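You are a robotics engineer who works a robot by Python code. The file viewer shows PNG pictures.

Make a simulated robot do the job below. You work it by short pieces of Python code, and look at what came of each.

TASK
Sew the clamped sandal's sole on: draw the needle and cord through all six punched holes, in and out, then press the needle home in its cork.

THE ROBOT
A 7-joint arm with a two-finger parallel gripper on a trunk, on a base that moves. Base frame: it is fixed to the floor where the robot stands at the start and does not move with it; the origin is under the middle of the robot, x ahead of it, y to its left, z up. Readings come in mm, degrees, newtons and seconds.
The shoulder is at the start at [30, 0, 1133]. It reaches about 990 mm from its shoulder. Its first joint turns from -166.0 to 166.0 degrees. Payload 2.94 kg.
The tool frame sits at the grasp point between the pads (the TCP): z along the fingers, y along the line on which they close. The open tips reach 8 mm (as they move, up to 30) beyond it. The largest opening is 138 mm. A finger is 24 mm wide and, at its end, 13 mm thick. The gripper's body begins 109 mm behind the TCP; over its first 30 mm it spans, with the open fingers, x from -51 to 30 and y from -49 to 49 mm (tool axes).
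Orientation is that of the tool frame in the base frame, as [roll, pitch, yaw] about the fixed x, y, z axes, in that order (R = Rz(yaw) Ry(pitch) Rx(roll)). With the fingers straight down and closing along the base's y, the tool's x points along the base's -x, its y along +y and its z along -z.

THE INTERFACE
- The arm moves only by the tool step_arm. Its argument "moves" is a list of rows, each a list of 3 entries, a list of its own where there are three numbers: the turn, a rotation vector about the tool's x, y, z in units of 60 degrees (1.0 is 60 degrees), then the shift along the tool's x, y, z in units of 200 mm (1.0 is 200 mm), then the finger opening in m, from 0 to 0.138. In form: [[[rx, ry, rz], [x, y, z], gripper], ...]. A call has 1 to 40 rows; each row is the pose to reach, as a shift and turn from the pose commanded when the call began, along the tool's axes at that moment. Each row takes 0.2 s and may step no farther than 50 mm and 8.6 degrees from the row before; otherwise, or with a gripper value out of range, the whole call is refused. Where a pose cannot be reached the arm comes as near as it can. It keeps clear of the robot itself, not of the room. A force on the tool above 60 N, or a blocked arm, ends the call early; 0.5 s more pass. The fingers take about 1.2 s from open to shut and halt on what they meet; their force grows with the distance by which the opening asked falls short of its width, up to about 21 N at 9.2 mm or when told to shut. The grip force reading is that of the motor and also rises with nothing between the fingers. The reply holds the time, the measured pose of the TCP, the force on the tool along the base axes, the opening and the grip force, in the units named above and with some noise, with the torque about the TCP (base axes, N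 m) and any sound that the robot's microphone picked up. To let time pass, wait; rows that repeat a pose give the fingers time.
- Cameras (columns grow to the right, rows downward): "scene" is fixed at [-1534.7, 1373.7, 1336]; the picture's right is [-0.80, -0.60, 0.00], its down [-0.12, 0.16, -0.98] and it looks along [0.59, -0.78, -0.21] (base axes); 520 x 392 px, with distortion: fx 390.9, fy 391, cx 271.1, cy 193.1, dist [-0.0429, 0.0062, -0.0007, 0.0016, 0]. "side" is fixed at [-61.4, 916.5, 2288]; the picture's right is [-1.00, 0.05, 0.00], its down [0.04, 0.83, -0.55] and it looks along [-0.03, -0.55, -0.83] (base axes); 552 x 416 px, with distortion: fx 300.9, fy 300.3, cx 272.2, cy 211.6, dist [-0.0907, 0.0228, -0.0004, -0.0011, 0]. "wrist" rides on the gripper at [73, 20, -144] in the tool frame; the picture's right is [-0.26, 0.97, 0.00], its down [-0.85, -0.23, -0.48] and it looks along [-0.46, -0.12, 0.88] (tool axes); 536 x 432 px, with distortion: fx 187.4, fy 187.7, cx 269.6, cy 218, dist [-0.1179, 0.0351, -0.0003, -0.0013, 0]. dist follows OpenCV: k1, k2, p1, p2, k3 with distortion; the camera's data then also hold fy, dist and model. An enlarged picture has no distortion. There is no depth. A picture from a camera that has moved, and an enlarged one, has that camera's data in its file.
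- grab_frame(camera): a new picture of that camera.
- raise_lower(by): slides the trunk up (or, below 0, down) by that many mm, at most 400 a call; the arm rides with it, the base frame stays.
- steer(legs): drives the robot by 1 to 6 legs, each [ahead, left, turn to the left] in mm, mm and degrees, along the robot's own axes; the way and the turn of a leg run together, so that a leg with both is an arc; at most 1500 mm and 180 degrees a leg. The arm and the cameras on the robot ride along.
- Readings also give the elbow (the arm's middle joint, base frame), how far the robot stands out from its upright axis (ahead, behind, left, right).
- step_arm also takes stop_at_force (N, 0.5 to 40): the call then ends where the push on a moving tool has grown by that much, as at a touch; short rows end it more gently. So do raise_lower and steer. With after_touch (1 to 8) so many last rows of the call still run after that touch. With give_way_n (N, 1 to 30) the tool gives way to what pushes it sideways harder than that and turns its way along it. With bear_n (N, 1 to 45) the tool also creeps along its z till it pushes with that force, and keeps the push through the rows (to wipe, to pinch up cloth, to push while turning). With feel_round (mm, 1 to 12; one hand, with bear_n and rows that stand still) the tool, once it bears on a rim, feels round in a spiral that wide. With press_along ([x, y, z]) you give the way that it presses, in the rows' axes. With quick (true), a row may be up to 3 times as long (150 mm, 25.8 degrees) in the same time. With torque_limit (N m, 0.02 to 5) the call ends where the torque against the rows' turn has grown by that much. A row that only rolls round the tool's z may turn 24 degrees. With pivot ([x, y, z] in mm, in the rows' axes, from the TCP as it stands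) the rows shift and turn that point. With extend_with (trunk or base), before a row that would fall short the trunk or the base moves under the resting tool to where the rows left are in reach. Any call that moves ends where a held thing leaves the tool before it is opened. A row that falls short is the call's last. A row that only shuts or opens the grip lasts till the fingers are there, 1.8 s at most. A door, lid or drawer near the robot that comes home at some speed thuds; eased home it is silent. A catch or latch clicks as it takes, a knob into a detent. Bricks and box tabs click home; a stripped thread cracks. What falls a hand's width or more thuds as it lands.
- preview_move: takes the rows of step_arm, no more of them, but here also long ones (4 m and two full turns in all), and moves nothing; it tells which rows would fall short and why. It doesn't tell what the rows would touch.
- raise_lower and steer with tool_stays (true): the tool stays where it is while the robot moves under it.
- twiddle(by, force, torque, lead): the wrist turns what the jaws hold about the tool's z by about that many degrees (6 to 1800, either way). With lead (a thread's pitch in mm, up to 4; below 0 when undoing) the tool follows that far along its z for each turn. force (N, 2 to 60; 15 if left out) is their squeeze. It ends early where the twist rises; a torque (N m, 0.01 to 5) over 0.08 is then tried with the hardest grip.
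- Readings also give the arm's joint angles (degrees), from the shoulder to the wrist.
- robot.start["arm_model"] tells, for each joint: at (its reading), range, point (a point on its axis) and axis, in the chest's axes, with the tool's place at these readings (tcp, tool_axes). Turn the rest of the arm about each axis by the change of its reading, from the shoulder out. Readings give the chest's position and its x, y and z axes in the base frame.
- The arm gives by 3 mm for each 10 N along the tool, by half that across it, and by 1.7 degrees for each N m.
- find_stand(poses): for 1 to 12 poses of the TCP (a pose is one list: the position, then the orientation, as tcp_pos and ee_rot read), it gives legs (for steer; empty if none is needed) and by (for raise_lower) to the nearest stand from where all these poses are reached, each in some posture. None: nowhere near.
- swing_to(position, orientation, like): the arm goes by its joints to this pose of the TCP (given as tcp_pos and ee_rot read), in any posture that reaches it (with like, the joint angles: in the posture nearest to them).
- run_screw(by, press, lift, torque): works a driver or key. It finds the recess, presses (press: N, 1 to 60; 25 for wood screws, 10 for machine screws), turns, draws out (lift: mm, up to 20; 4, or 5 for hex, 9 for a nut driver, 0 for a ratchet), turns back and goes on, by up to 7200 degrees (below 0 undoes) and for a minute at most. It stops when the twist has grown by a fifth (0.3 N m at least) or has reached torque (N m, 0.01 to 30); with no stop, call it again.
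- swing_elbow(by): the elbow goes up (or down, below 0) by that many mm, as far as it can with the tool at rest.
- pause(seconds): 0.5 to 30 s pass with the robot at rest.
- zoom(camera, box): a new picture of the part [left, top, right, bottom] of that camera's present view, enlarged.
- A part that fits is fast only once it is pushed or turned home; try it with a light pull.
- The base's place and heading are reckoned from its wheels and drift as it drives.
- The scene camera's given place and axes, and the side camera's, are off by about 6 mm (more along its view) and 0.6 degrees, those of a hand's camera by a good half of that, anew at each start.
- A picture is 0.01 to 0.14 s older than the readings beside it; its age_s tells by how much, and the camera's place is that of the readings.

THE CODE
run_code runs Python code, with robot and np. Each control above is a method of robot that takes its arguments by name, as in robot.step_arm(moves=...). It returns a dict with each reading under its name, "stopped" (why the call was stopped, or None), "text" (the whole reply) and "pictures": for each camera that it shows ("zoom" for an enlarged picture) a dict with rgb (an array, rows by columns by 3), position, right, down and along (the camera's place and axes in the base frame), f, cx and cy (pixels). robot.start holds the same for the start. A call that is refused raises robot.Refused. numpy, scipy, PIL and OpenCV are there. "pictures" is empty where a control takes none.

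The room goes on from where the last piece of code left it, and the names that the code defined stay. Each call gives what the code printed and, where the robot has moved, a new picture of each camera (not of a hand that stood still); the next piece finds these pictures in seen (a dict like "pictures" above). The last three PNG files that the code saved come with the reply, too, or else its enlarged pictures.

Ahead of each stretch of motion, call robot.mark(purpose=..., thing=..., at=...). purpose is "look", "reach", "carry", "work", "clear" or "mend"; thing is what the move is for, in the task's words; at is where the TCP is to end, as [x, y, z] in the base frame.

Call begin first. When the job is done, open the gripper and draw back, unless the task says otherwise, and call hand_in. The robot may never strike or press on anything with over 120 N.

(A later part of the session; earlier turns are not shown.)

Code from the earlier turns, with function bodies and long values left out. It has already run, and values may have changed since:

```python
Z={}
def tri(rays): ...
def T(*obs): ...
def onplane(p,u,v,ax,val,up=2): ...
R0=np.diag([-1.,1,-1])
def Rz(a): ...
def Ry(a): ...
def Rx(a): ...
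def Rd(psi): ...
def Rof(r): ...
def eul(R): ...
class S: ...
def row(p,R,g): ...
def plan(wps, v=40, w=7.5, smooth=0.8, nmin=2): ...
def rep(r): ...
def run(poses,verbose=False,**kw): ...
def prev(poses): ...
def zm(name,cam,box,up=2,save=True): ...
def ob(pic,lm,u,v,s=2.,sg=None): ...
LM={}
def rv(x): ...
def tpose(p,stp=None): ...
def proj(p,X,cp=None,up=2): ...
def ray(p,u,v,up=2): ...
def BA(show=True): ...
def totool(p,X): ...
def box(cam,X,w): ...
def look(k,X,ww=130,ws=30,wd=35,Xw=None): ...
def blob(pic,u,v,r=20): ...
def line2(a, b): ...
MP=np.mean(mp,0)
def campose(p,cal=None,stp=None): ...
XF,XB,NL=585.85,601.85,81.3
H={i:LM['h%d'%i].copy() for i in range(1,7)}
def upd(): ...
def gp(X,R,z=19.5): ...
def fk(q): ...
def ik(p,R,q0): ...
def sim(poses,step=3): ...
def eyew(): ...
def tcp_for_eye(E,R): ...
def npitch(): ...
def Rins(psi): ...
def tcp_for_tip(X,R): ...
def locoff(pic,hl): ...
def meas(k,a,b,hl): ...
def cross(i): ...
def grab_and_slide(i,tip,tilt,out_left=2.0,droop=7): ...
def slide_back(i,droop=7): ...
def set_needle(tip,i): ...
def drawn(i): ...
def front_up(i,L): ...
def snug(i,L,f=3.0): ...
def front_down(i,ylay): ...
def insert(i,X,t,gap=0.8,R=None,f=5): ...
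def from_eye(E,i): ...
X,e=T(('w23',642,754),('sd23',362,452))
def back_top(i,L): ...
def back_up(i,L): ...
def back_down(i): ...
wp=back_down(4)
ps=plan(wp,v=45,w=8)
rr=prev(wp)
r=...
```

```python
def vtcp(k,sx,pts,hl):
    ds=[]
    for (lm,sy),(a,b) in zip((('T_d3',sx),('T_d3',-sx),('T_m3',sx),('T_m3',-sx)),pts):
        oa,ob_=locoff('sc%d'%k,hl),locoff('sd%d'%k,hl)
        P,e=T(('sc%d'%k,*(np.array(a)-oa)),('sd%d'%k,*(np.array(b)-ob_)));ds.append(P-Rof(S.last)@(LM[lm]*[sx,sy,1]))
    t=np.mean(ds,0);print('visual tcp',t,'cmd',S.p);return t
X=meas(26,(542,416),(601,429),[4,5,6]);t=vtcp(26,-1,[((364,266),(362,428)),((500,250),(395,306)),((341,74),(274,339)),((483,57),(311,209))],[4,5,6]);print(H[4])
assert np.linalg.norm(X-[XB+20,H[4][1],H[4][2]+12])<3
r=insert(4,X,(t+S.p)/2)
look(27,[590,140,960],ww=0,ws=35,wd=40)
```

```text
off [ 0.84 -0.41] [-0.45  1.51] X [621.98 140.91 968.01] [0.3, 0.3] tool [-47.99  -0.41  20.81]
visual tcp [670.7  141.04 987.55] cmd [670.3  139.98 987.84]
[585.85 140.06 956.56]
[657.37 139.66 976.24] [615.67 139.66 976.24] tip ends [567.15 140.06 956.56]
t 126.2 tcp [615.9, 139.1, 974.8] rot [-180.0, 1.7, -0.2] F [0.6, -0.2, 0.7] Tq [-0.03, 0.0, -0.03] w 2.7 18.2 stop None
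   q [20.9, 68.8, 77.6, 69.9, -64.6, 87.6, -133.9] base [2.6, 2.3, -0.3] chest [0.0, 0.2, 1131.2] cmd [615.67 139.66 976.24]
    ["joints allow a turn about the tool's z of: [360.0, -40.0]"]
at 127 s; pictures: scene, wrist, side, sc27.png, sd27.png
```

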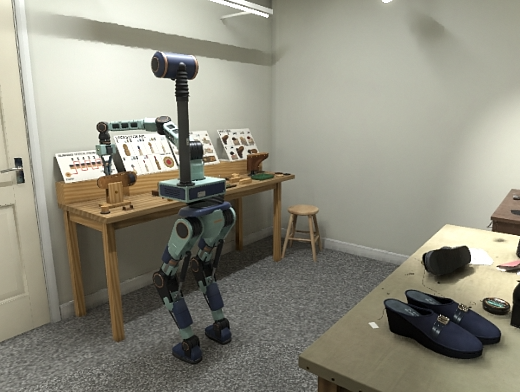

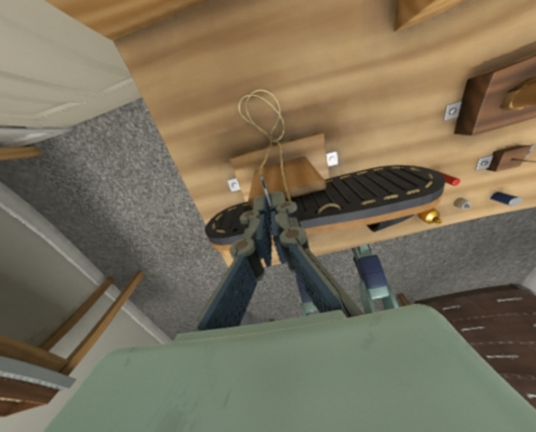

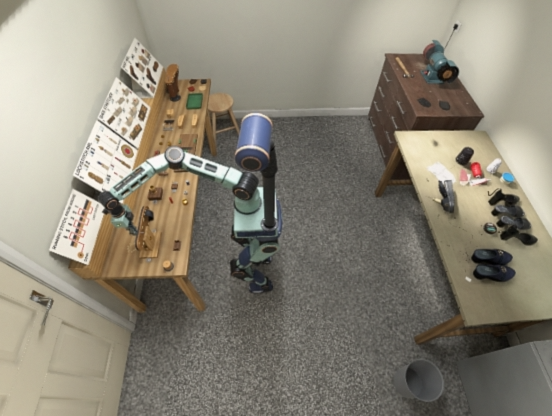

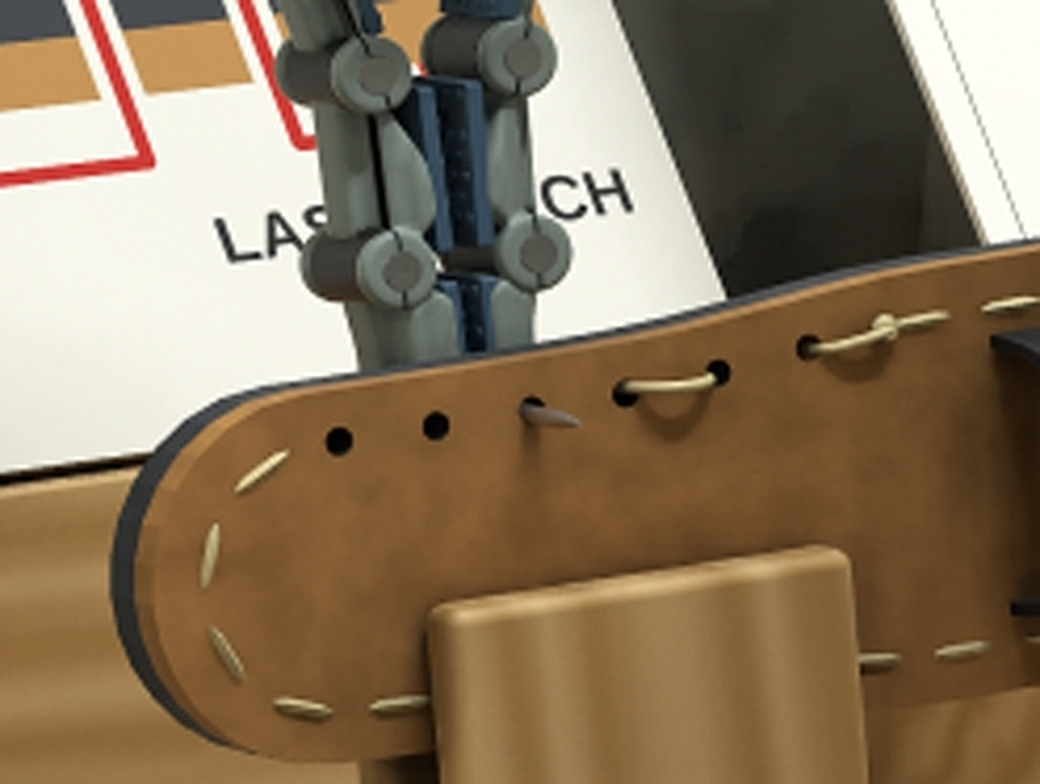

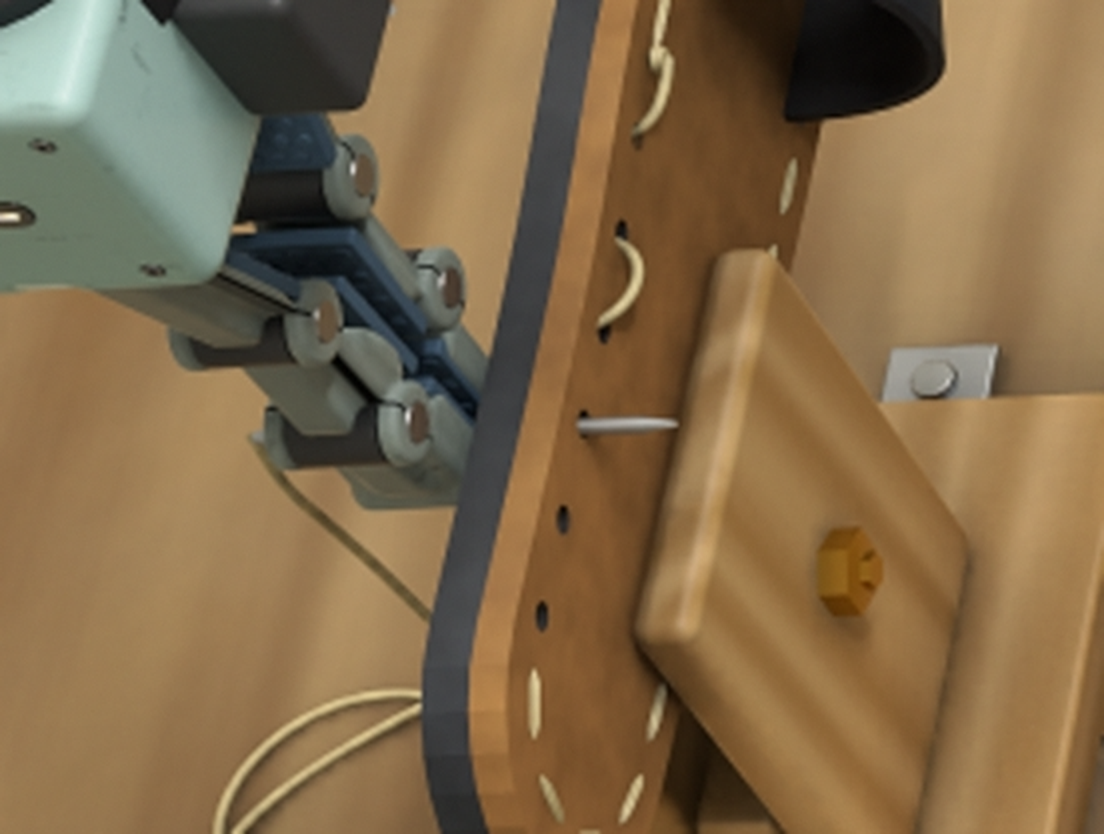

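```python
r=cross(4)
look(28,[595,140,960],ww=140,ws=35,wd=40,Xw=[602,140,957])
```

```text
t 127.2 tcp [616.1, 139.1, 974.9] rot [-179.9, 1.8, -0.3] F [0.1, -0.1, -0.1] Tq [0.0, -0.01, 0.02] w 14.0 0.0 stop None
   q [20.9, 68.8, 77.6, 69.8, -64.6, 87.7, -134.0] base [2.6, 2.3, -0.3] chest [0.0, 0.2, 1131.2] cmd [615.67 139.66 976.24]
    ['mean force: [-0.17, -0.24, -0.01]', "joints allow a turn about the tool's z of: [360.0, -40.0]"]
t 129.2 tcp [571.1, 141.1, 997.4] rot [-179.9, -0.1, -0.2] F [-0.1, -0.8, -0.4] Tq [0.01, -0.02, 0.01] w 14.0 0.1 stop None
   q [27.4, 64.0, 81.0, 83.5, -63.0, 84.7, -127.0] base [2.6, 2.3, -0.3] chest [-0.2, 1.3, 1132.4] cmd [571.35 140.06 998.56]
    ["joints allow a turn about the tool's z of: [360.0, -50.0]"]
at 129 s; pictures: scene, wrist, side, w28.png, sc28.png, sd28.png
```

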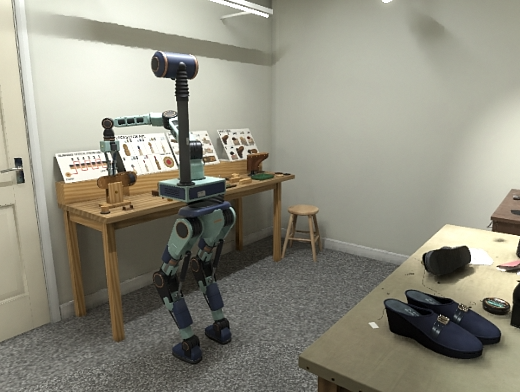

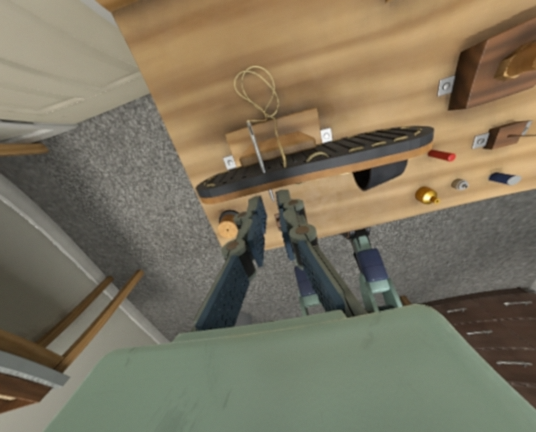

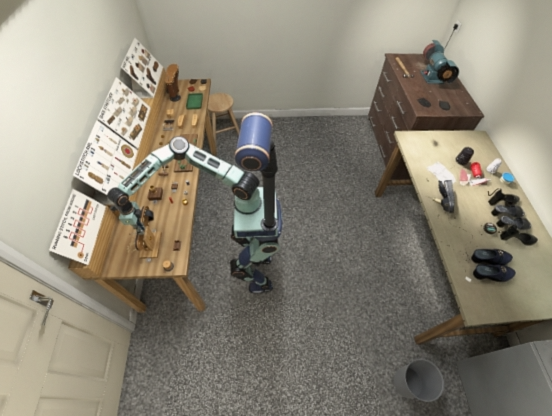

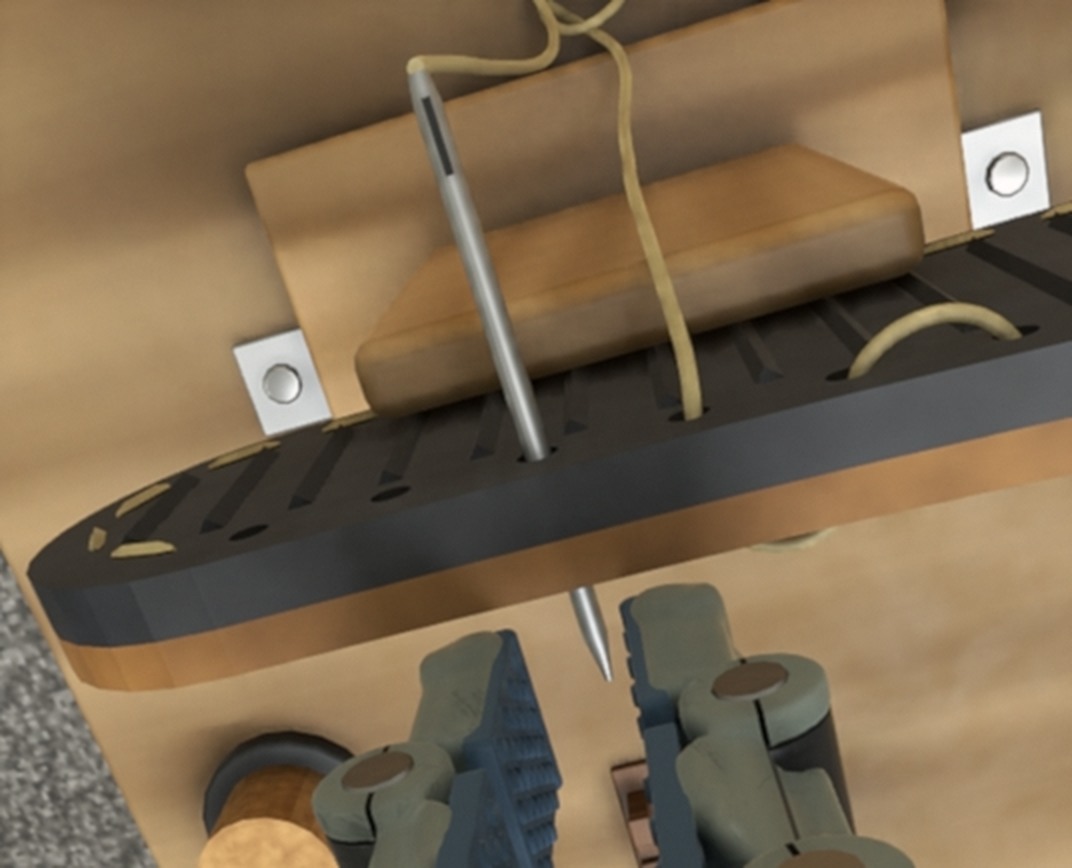

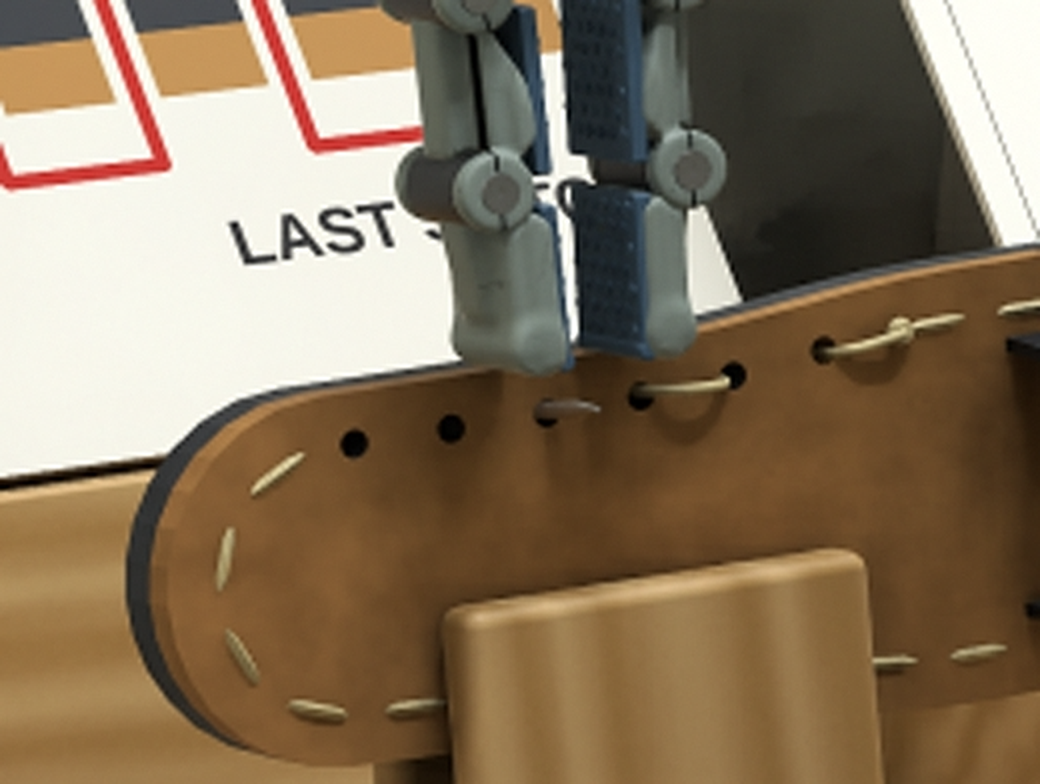

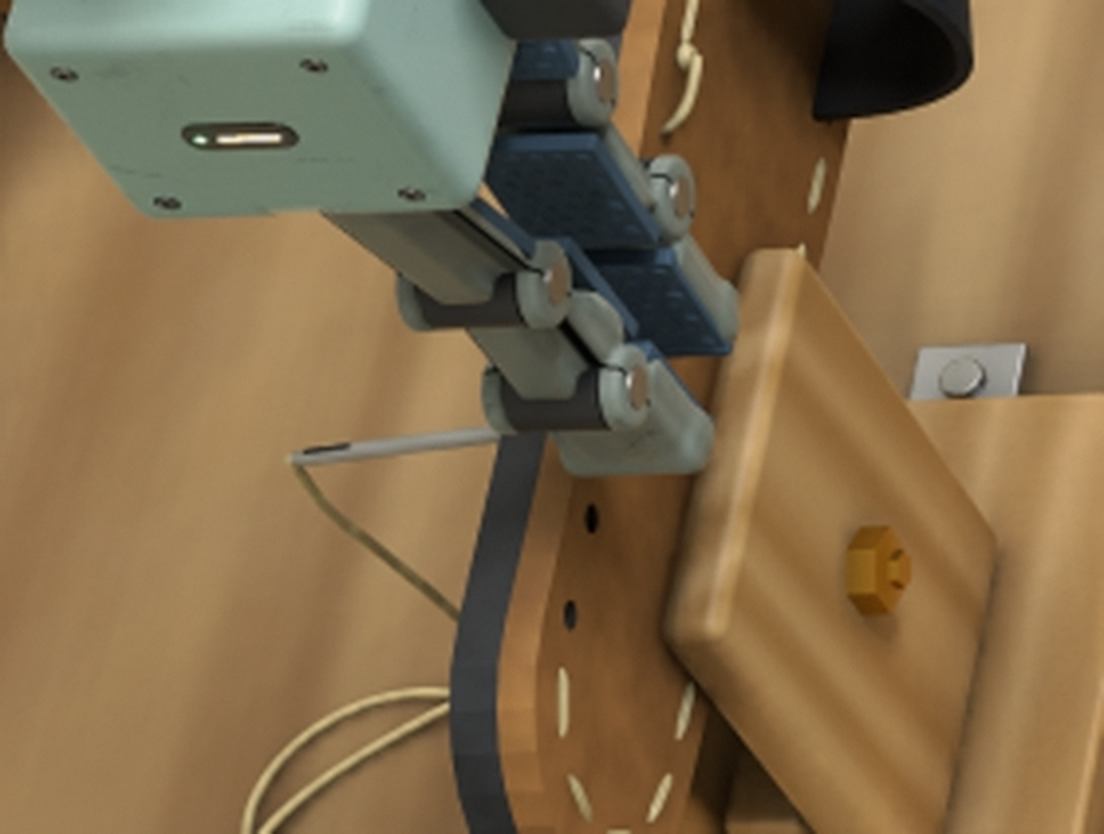

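```python
o=np.array([535,455])-proj(Z['w28'],[XB,*H[4][1:]]);print(o)
tip,e=T(('w28',*(np.array([610,682])-o)),('sc28',602,409));E,e2=T(('w28',*(np.array([417,72])-o)),('sd28',291,460));print(tip,e,E,e2,np.linalg.norm(tip-E),from_eye(E,4))
tilt=np.degrees(np.arcsin((tip-E)[2]/NL));print(tilt)
assert 565<tip[0]<571 and 0<tilt<9
tip[1]=H[4][1]-0.6
r=grab_and_slide(4,tip,tilt)
zm('w29a','wrist',box('wrist',[590,140,957],110));
```

```text
[-2.89  4.12]
[568.36 138.39 959.06] [0.2, 0.2] [649.37 141.83 950.11] [0.5, 0.5] 81.57631919230485 (array([568.66, 139.26, 959.48]), np.float64(6.617191305398445))
6.321147611311519
grip [572.45 139.76 978.11] pull 45.31965549734355
t 130.8 tcp [573.7, 141.1, 977.0] rot [-179.9, 0.0, -0.2] F [-1.1, 0.7, 1.0] Tq [0.0, -0.05, 0.0] w 14.0 0.1 stop None
   q [27.3, 65.8, 80.3, 84.1, -64.7, 83.5, -126.5] base [2.6, 2.3, -0.3] chest [-0.8, -0.3, 1132.3] cmd [572.45 139.76 978.11]
    ["joints allow a turn about the tool's z of: [360.0, -50.0]"]
t 131.6 tcp [572.2, 139.2, 977.4] rot [-179.9, 0.0, -0.2] F [0.0, -0.9, 0.6] Tq [-0.01, -0.02, 0.0] w 2.8 18.1 stop None
   q [27.3, 65.7, 80.2, 84.2, -64.7, 83.5, -126.4] base [2.6, 2.3, -0.3] chest [-0.9, -0.3, 1132.3] cmd [572.45 139.76 978.11]
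    ['mean force: [-0.29, -0.58, -0.01]', "joints allow a turn about the tool's z of: [360.0, -50.0]"]
t 133.4 tcp [527.8, 140.5, 983.6] rot [-179.9, 0.0, -0.2] F [0.5, 0.0, 1.0] Tq [-0.03, -0.02, -0.04] w 2.8 17.7 stop None
   q [32.0, 63.1, 82.9, 94.7, -63.4, 81.4, -120.9] base [2.6, 2.3, -0.3] chest [-0.9, -0.3, 1132.6] cmd [527.41 139.76 983.1 ]
    ["joints allow a turn about the tool's z of: [360.0, -50.0]"]
at 134 s; pictures: scene, wrist, side, w29a.png
```

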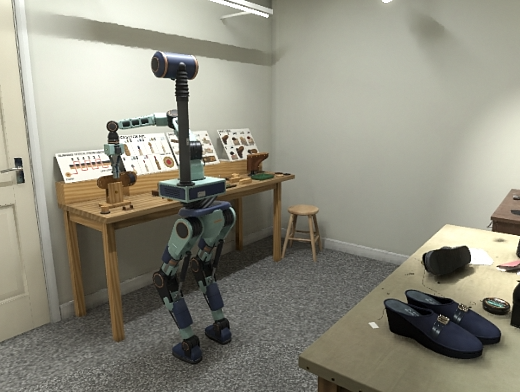

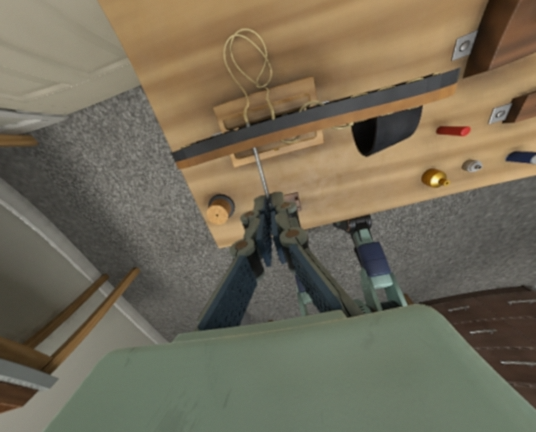

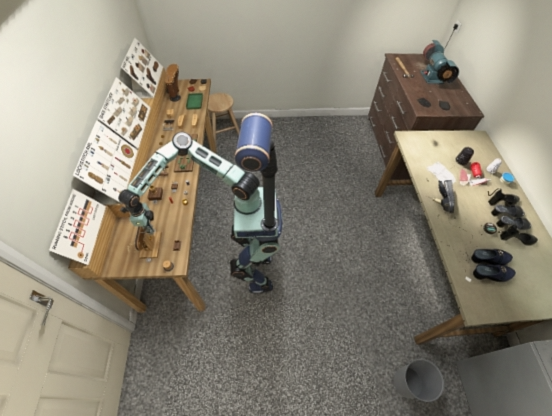

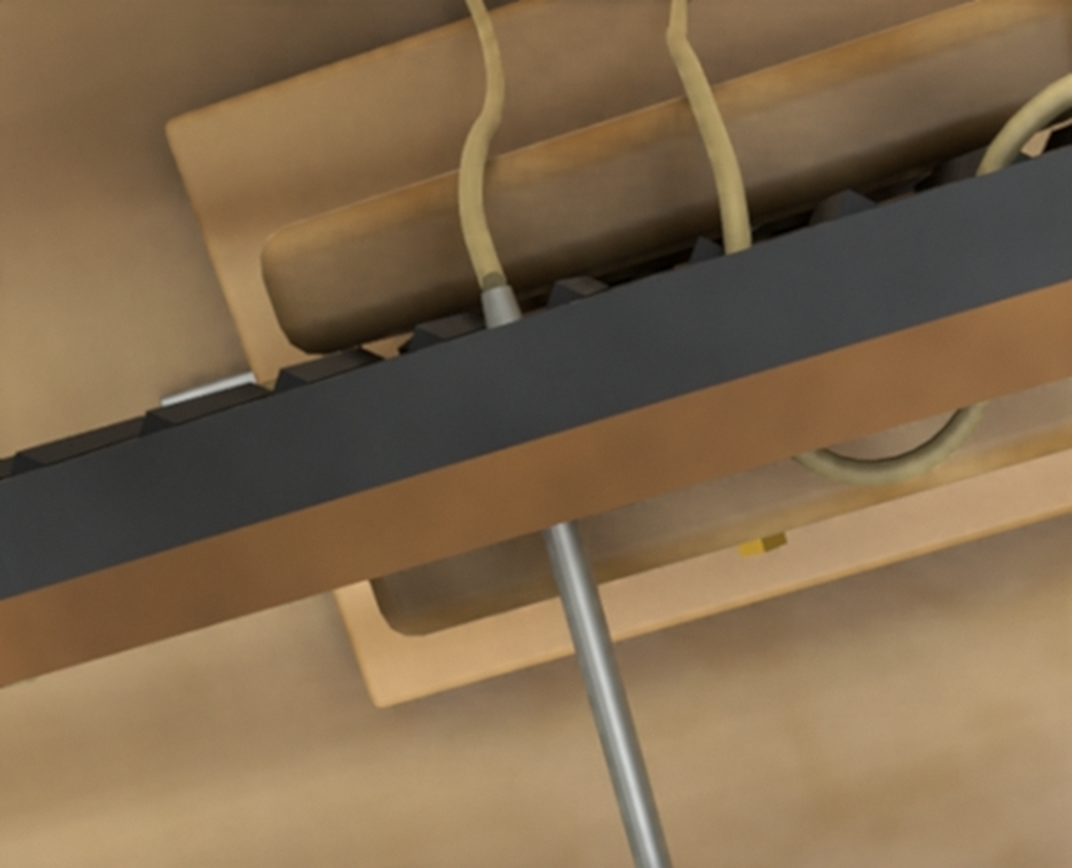

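```python
r=slide_back(4)
look(29,[560,140,957],ww=0,ws=35,wd=40)
```

```text
t 134.1 tcp [527.5, 140.7, 983.6] rot [-179.9, 0.0, -0.2] F [-1.0, -0.7, -0.7] Tq [0.0, 0.0, 0.0] w 14.1 0.0 stop None
   q [32.0, 63.0, 82.9, 94.7, -63.4, 81.4, -120.8] base [2.6, 2.3, -0.3] chest [-0.9, -0.3, 1132.6] cmd [527.41 139.76 983.1 ]
    ['mean force: [0.57, -0.23, 0.41]', "joints allow a turn about the tool's z of: [360.0, -50.0]"]
t 135.8 tcp [568.7, 141.8, 972.1] rot [-180.0, -6.9, 0.2] F [1.1, -0.5, 0.6] Tq [-0.03, 0.0, 0.04] w 14.1 0.1 stop None
   q [30.7, 63.0, 80.1, 93.4, -69.3, 76.1, -121.0] base [2.6, 2.3, -0.3] chest [-0.9, -0.3, 1132.6] cmd [568.87 140.06 972.91]
    ["joints allow a turn about the tool's z of: [360.0, -50.0]"]
at 136 s; pictures: scene, wrist, side, sc29.png, sd29.png
```

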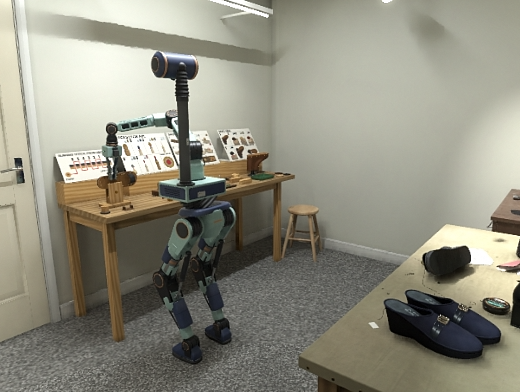

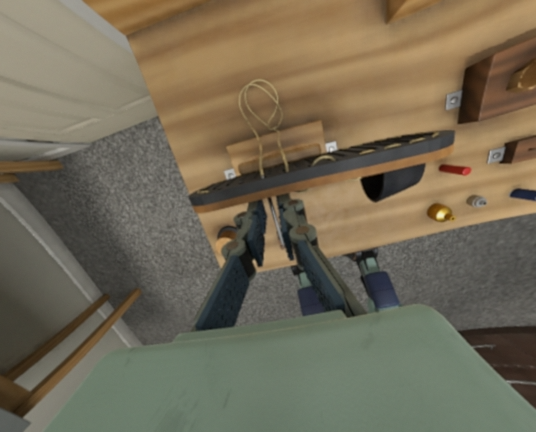

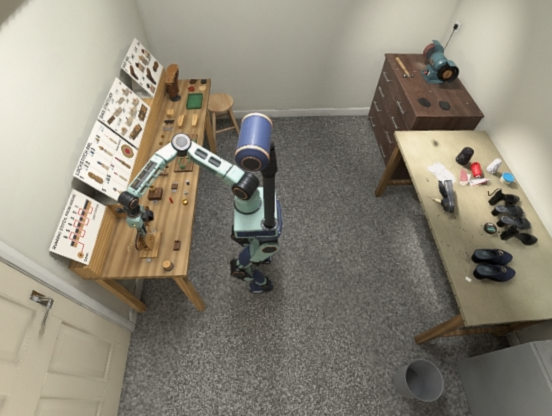

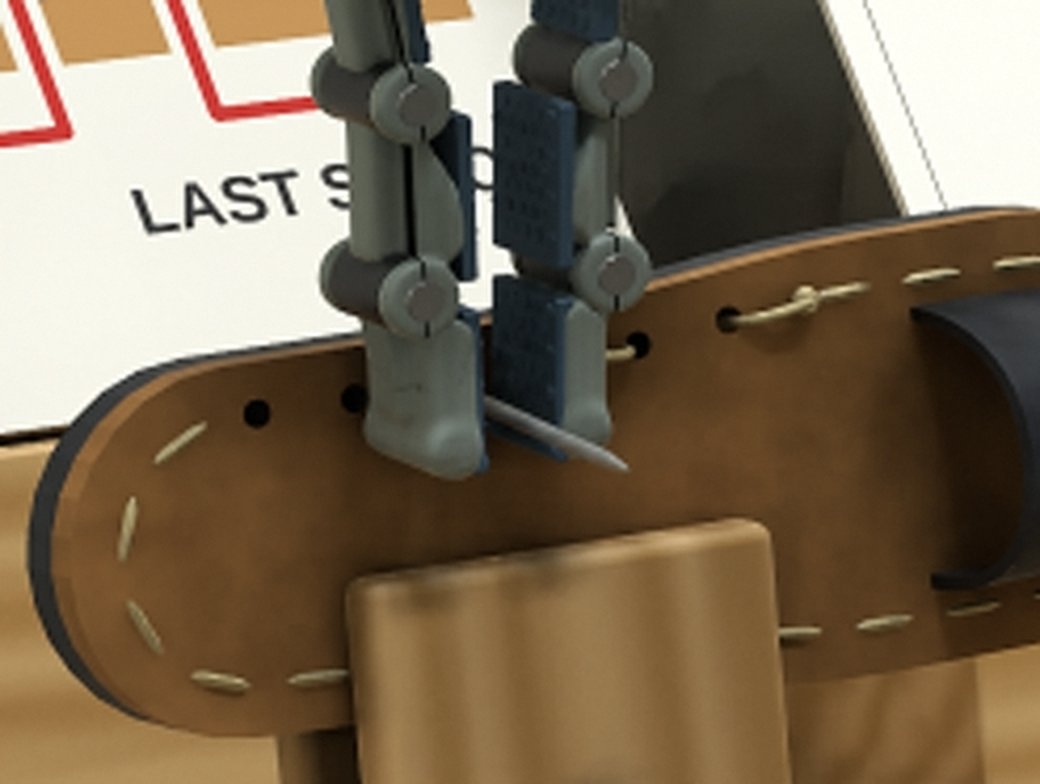

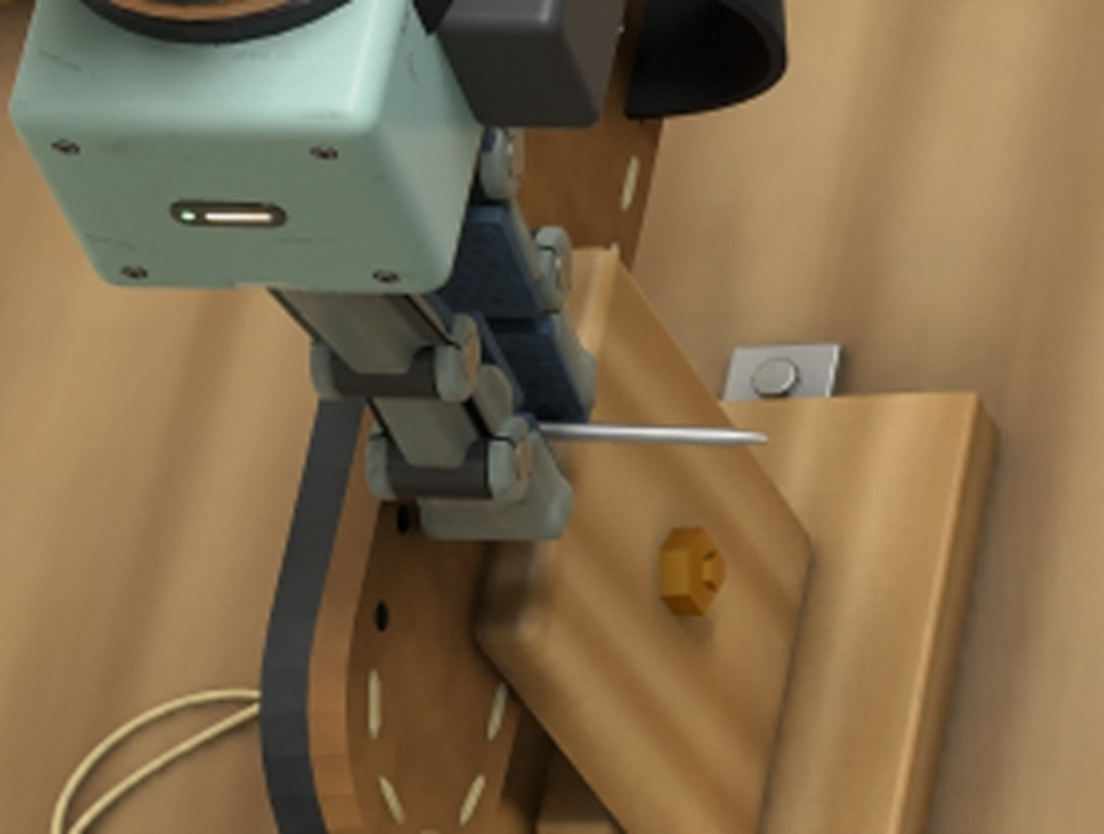

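```python
X=meas(29,(630,469),(769,438),[6]);set_needle(X,4)
r=run([(S.p,S.R,0)]);assert r['grip_width']>2
wp=front_up(4,712);ps=plan(wp,v=42,w=8,smooth=0.6);rr=prev(wp)
if 'every row' in rr['text']:
    robot.mark(purpose='work',thing='draw cord through hole 4',at=(wp[-1][0]+[0,0,32]).tolist())
    r=run(ps);print('drawn',drawn(4))
    if not r['stopped'] and np.linalg.norm(r['ft_force'])<2.5: r=snug(4,745,3.5)
    look(30,[592,125,955],ww=0,ws=35,wd=40)
```

```text
off [ 0.36 -0.39] [0.77 2.  ] X [523.33 139.81 945.3 ] [0.1, 0.1] tool [-48.26   1.83  21.15]
tip [-48.26   0.    20.45] eye [32.98  0.   17.38] pitch 2.1671121551632777
t 136.3 tcp [568.9, 139.9, 972.9] rot [179.9, -6.9, 0.1] F [-0.7, -2.4, 0.0] Tq [0.0, 0.01, -0.07] w 2.7 17.7 stop None
   q [30.8, 63.1, 80.1, 93.4, -69.3, 76.1, -121.0] base [2.6, 2.3, -0.3] chest [-0.9, -0.5, 1132.6] cmd [568.87 140.06 972.91]
    ['mean force: [-0.49, -0.7, 0.22]', "joints allow a turn about the tool's z of: [360.0, -50.0]"]
every row is in reach
t 143.6 tcp [532.1, 139.6, 1699.7] rot [1.3, 88.0, 1.4] F [0.7, 0.3, -0.3] Tq [-0.02, 0.0, -0.03] w 2.7 18.3 stop None
   q [82.6, 15.0, 135.3, 70.3, -79.6, 53.0, 53.2] base [2.6, 2.3, -0.3] chest [0.4, 0.6, 1133.1] cmd [ 533.48  140.06 1700.1 ]
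    ["joints allow a turn about the tool's z of: [120.0, -220.0]"]
drawn 711.6651790032086
t: 146.9
tcp_pos: [531.4, 139.9, 1729.6]
ee_rot: [1.6, 88.3, 1.8]
ft_force: [-0.3, -0.3, -5.7]
mean force: [0.62, -0.24, -5.38]
torque: [-0.01, 0.06, 0.01]
grip_width: 2.7
grip_force: 17.8
joint angles: [80.6, 10.3, 129.4, 60.6, -69.8, 52.6, 44.9]
elbow: [63.5, -39.4, 1490.1]
joints allow a turn about the tool's z of: [130.0, -210.0]
trunk travel left (down, up): [-352.0, 101.0]
robot x, y, heading: [2.6, 2.3, -0.3]
stands out: [559.0, 283.0, 283.0, 283.0]
chest position: [0.8, 0.8, 1132.9]
chest axes: [[1.0, 0.0, -0.0005], [0.0, 1.0, -0.0002], [0.0005, 0.0002, 1.0]]
stopped in row 14: the force on the tool changed by as much as was asked; the commanded pose now lies on the row's line, as far along as the tool got
drawn 741.4752673440039
at 147 s; pictures: scene, wrist, side, sc30.png, sd30.png
```

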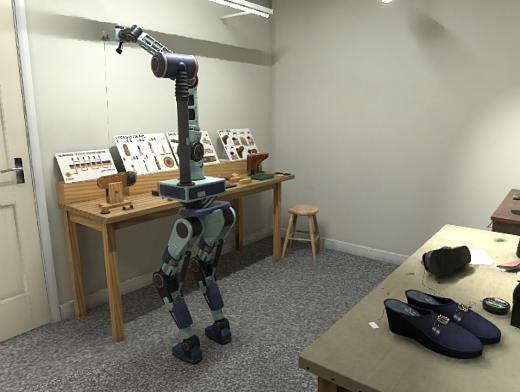

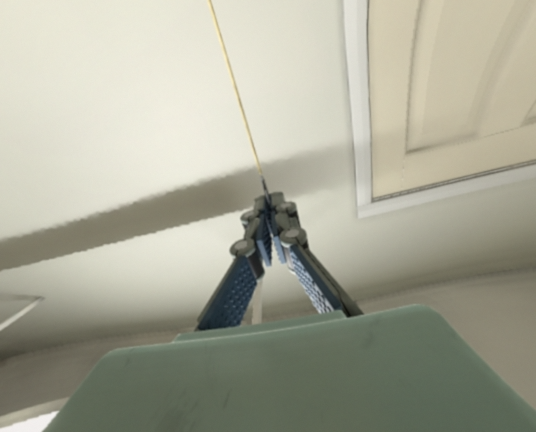

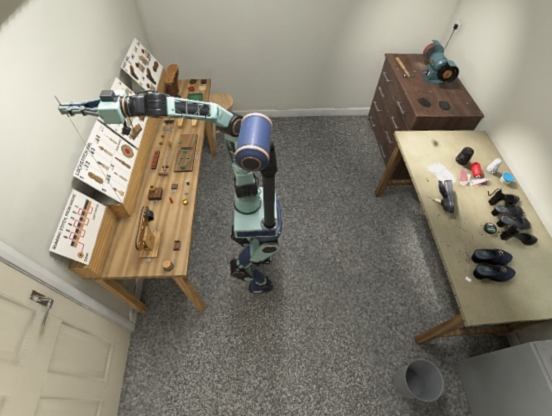

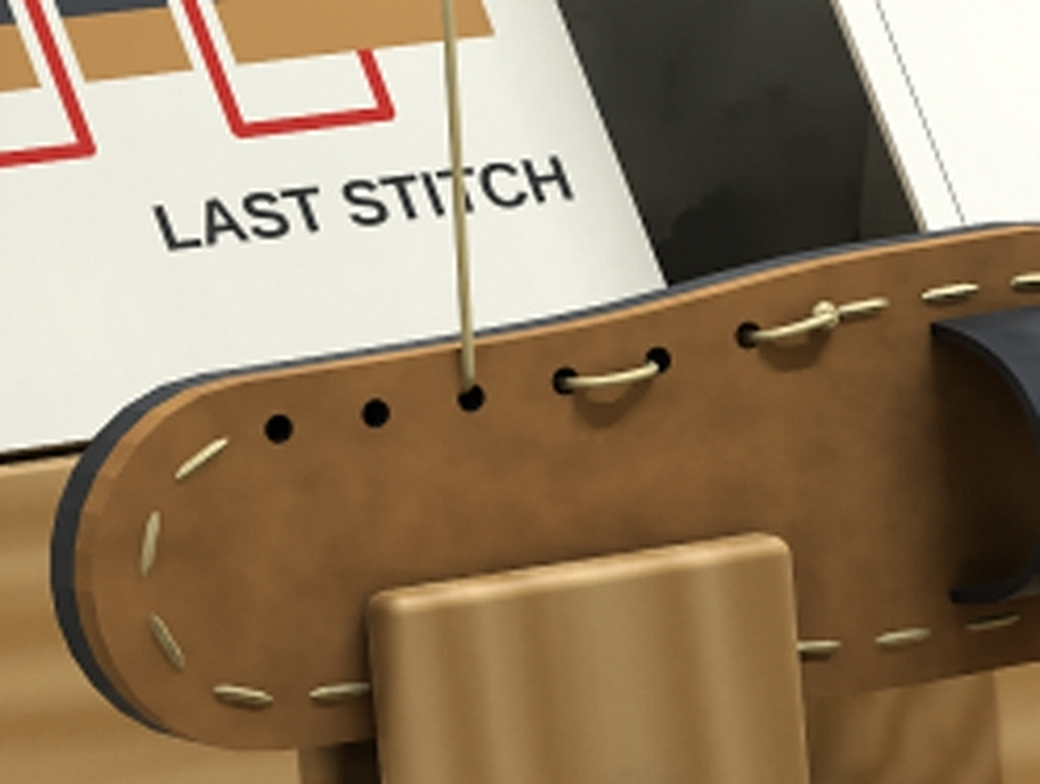

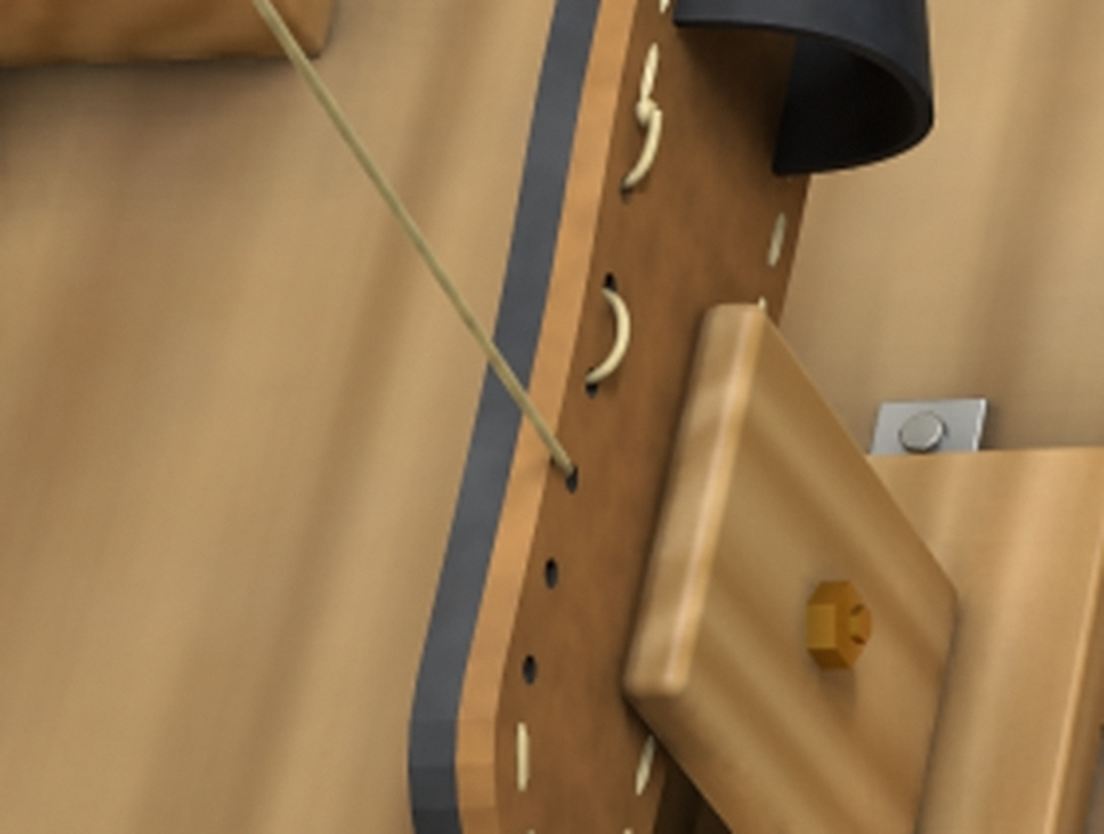

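```python
S.R=Ry(-92)@R0;S.p=np.array([532.0,140.05,1730.0])
wp=front_down(5,172);wp=[(np.array(w[0])+([6,0,0] if k<3 else 0),)+tuple(w[1:]) for k,w in enumerate(wp)]
ps=plan(wp,v=42,w=8);print(len(ps));rr=prev(wp)
if 'every row' in rr['text']:
    robot.mark(purpose='carry',thing='needle to hole 5',at=wp[-1][0].tolist())
    r=run(ps)
    look(31,[560,160,958],ww=0,ws=35,wd=40);zm('sc31b','scene',[92,165,152,215])
```

```text
23
every row is in reach
t 151.7 tcp [514.9, 160.7, 976.5] rot [179.9, 2.0, 179.9] F [0.7, -0.5, -1.6] Tq [-0.02, -0.02, 0.0] w 2.7 17.8 stop None
   q [22.8, 43.0, 59.5, 98.6, -42.9, 61.9, 50.9] base [2.6, 2.3, -0.3] chest [0.5, 0.6, 1133.0] cmd [518.85 160.82 976.76]
    ["joints allow a turn about the tool's z of: [200.0, -240.0]"]
at 153 s; pictures: scene, wrist, side, sc31.png, sd31.png, sc31b.png
```

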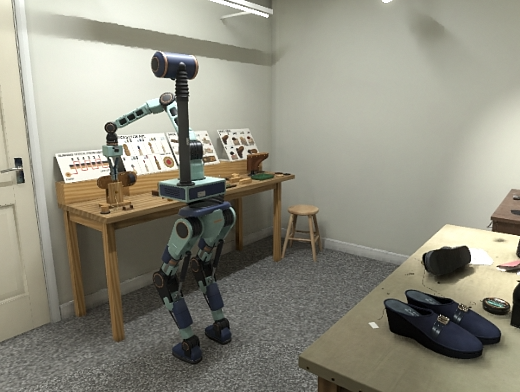

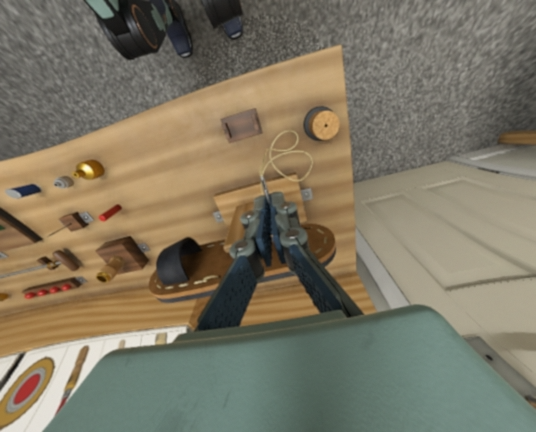

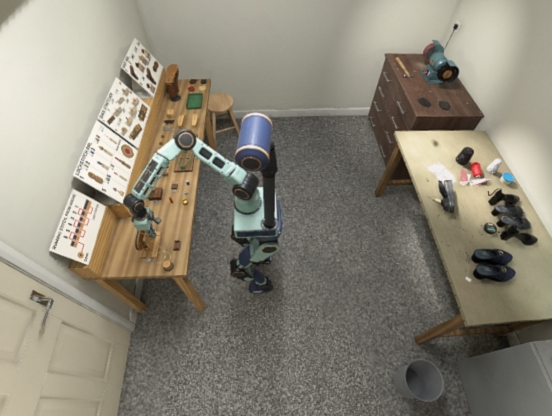

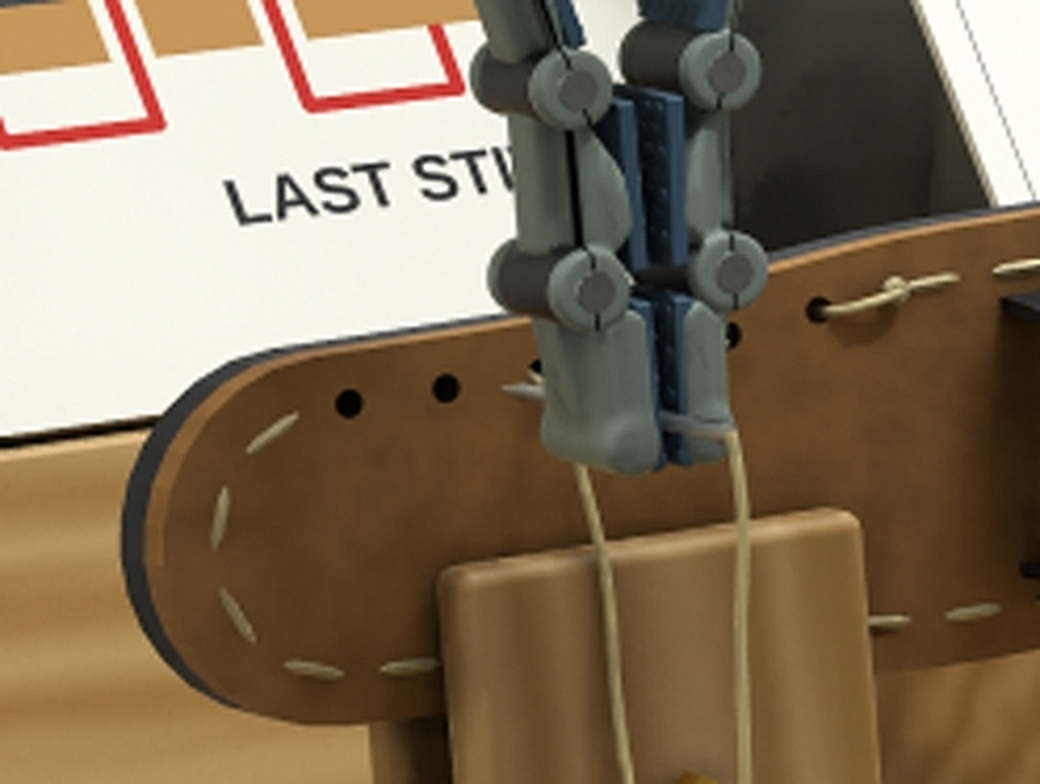

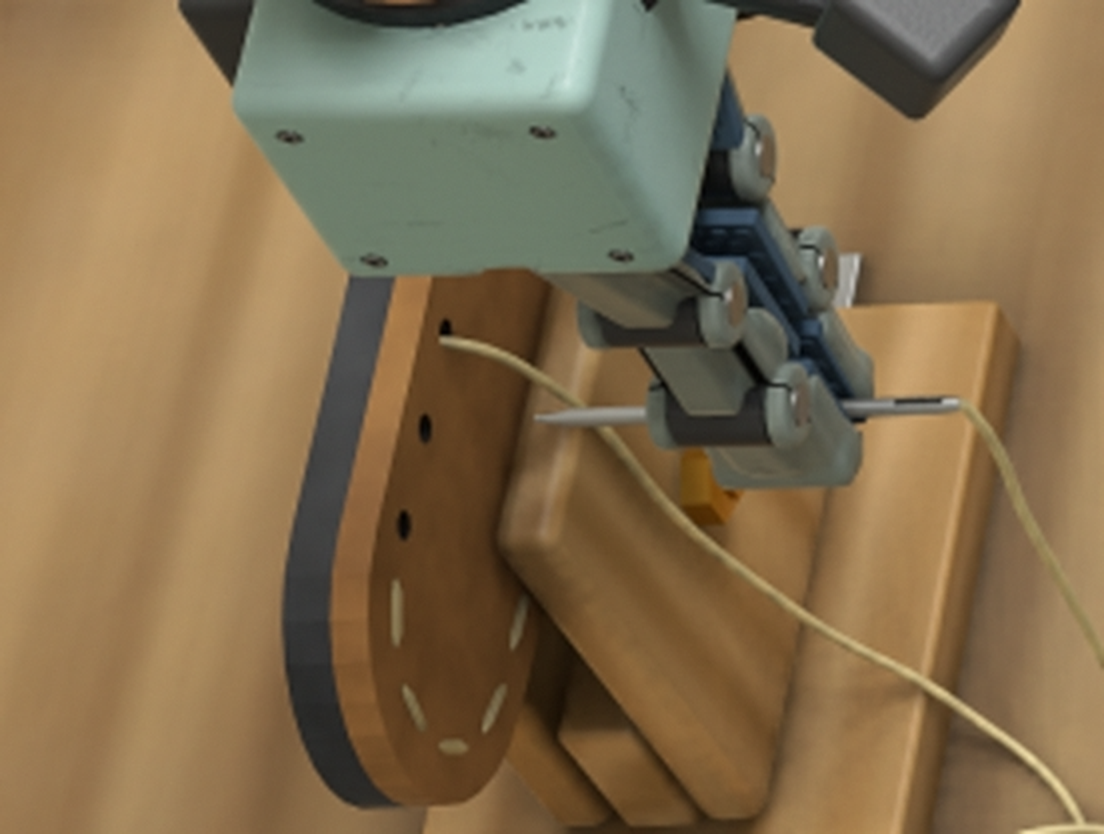

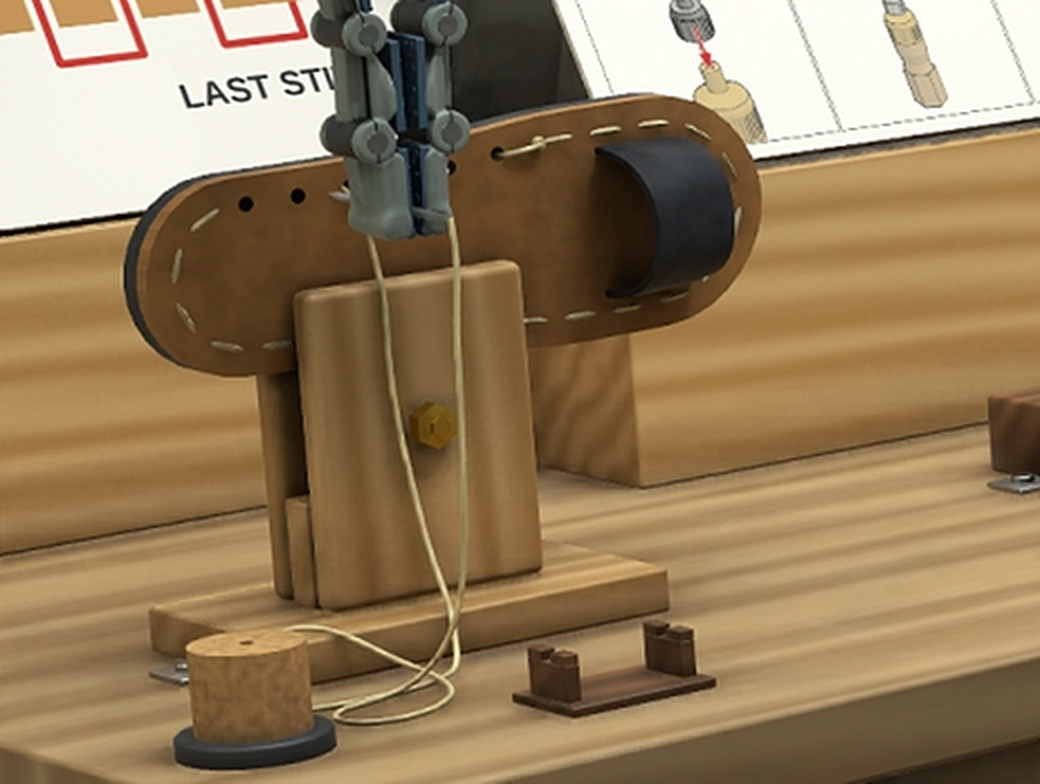

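```python
X=meas(31,(500,388),(533,419),[5,6]);E=meas(31,(730,433),(961,404),[5,6]);print(H[5],np.linalg.norm(X-E))
t=vtcp(31,1,[((597,293),(802,405)),((736,272),(828,266)),((579,91),(738,303)),((728,72),(768,155))],[5,6])
pw=robot.grab_frame(camera='wrist')['pictures']['wrist'];print(S.last['tcp_pos'],pw['position']-Rof(S.last)@MP,fk(S.last['joint angles'])[0])
```

```text
off [-0.39 -1.18] [0.41 0.54] X [564.43 161.32 958.5 ] [0.2, 0.2] tool [-48.87   0.67  19.72]
off [-0.39 -1.18] [0.41 0.54] X [482.98 161.34 957.89] [0.0, 0.0] tool [32.55  0.55 17.48]
[585.87 160.82 956.15] 81.44666197019549
visual tcp [514.98 161.04 976.8 ] cmd [518.85 160.82 976.76]
[514.9, 160.7, 976.5] [514.51 161.53 977.4 ] [515.   160.95 977.44]
at 153 s; pictures: none, as the robot has not moved
```

```python
S.p=np.array([514.9,160.9,977.0]);S.R=Ry(-1.9)@R0
r=insert(5,X,(t+S.p)/2)
look(32,[600,160,958],ww=0,ws=35,wd=40)
```

```text
[529.36 160.47 974.55] [572.1  160.47 974.55] tip ends [621.58 160.82 956.15]
t 155.7 tcp [571.2, 161.0, 976.3] rot [179.9, 2.0, 179.9] F [-1.0, 0.1, 0.4] Tq [-0.02, -0.01, 0.02] w 2.7 17.5 stop None
   q [18.2, 49.6, 57.0, 85.7, -44.9, 67.1, 46.4] base [2.6, 2.3, -0.3] chest [0.4, 0.6, 1133.6] cmd [572.1  160.47 974.55]
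    ["joints allow a turn about the tool's z of: [190.0, -230.0]"]
at 156 s; pictures: scene, wrist, side, sc32.png, sd32.png
```

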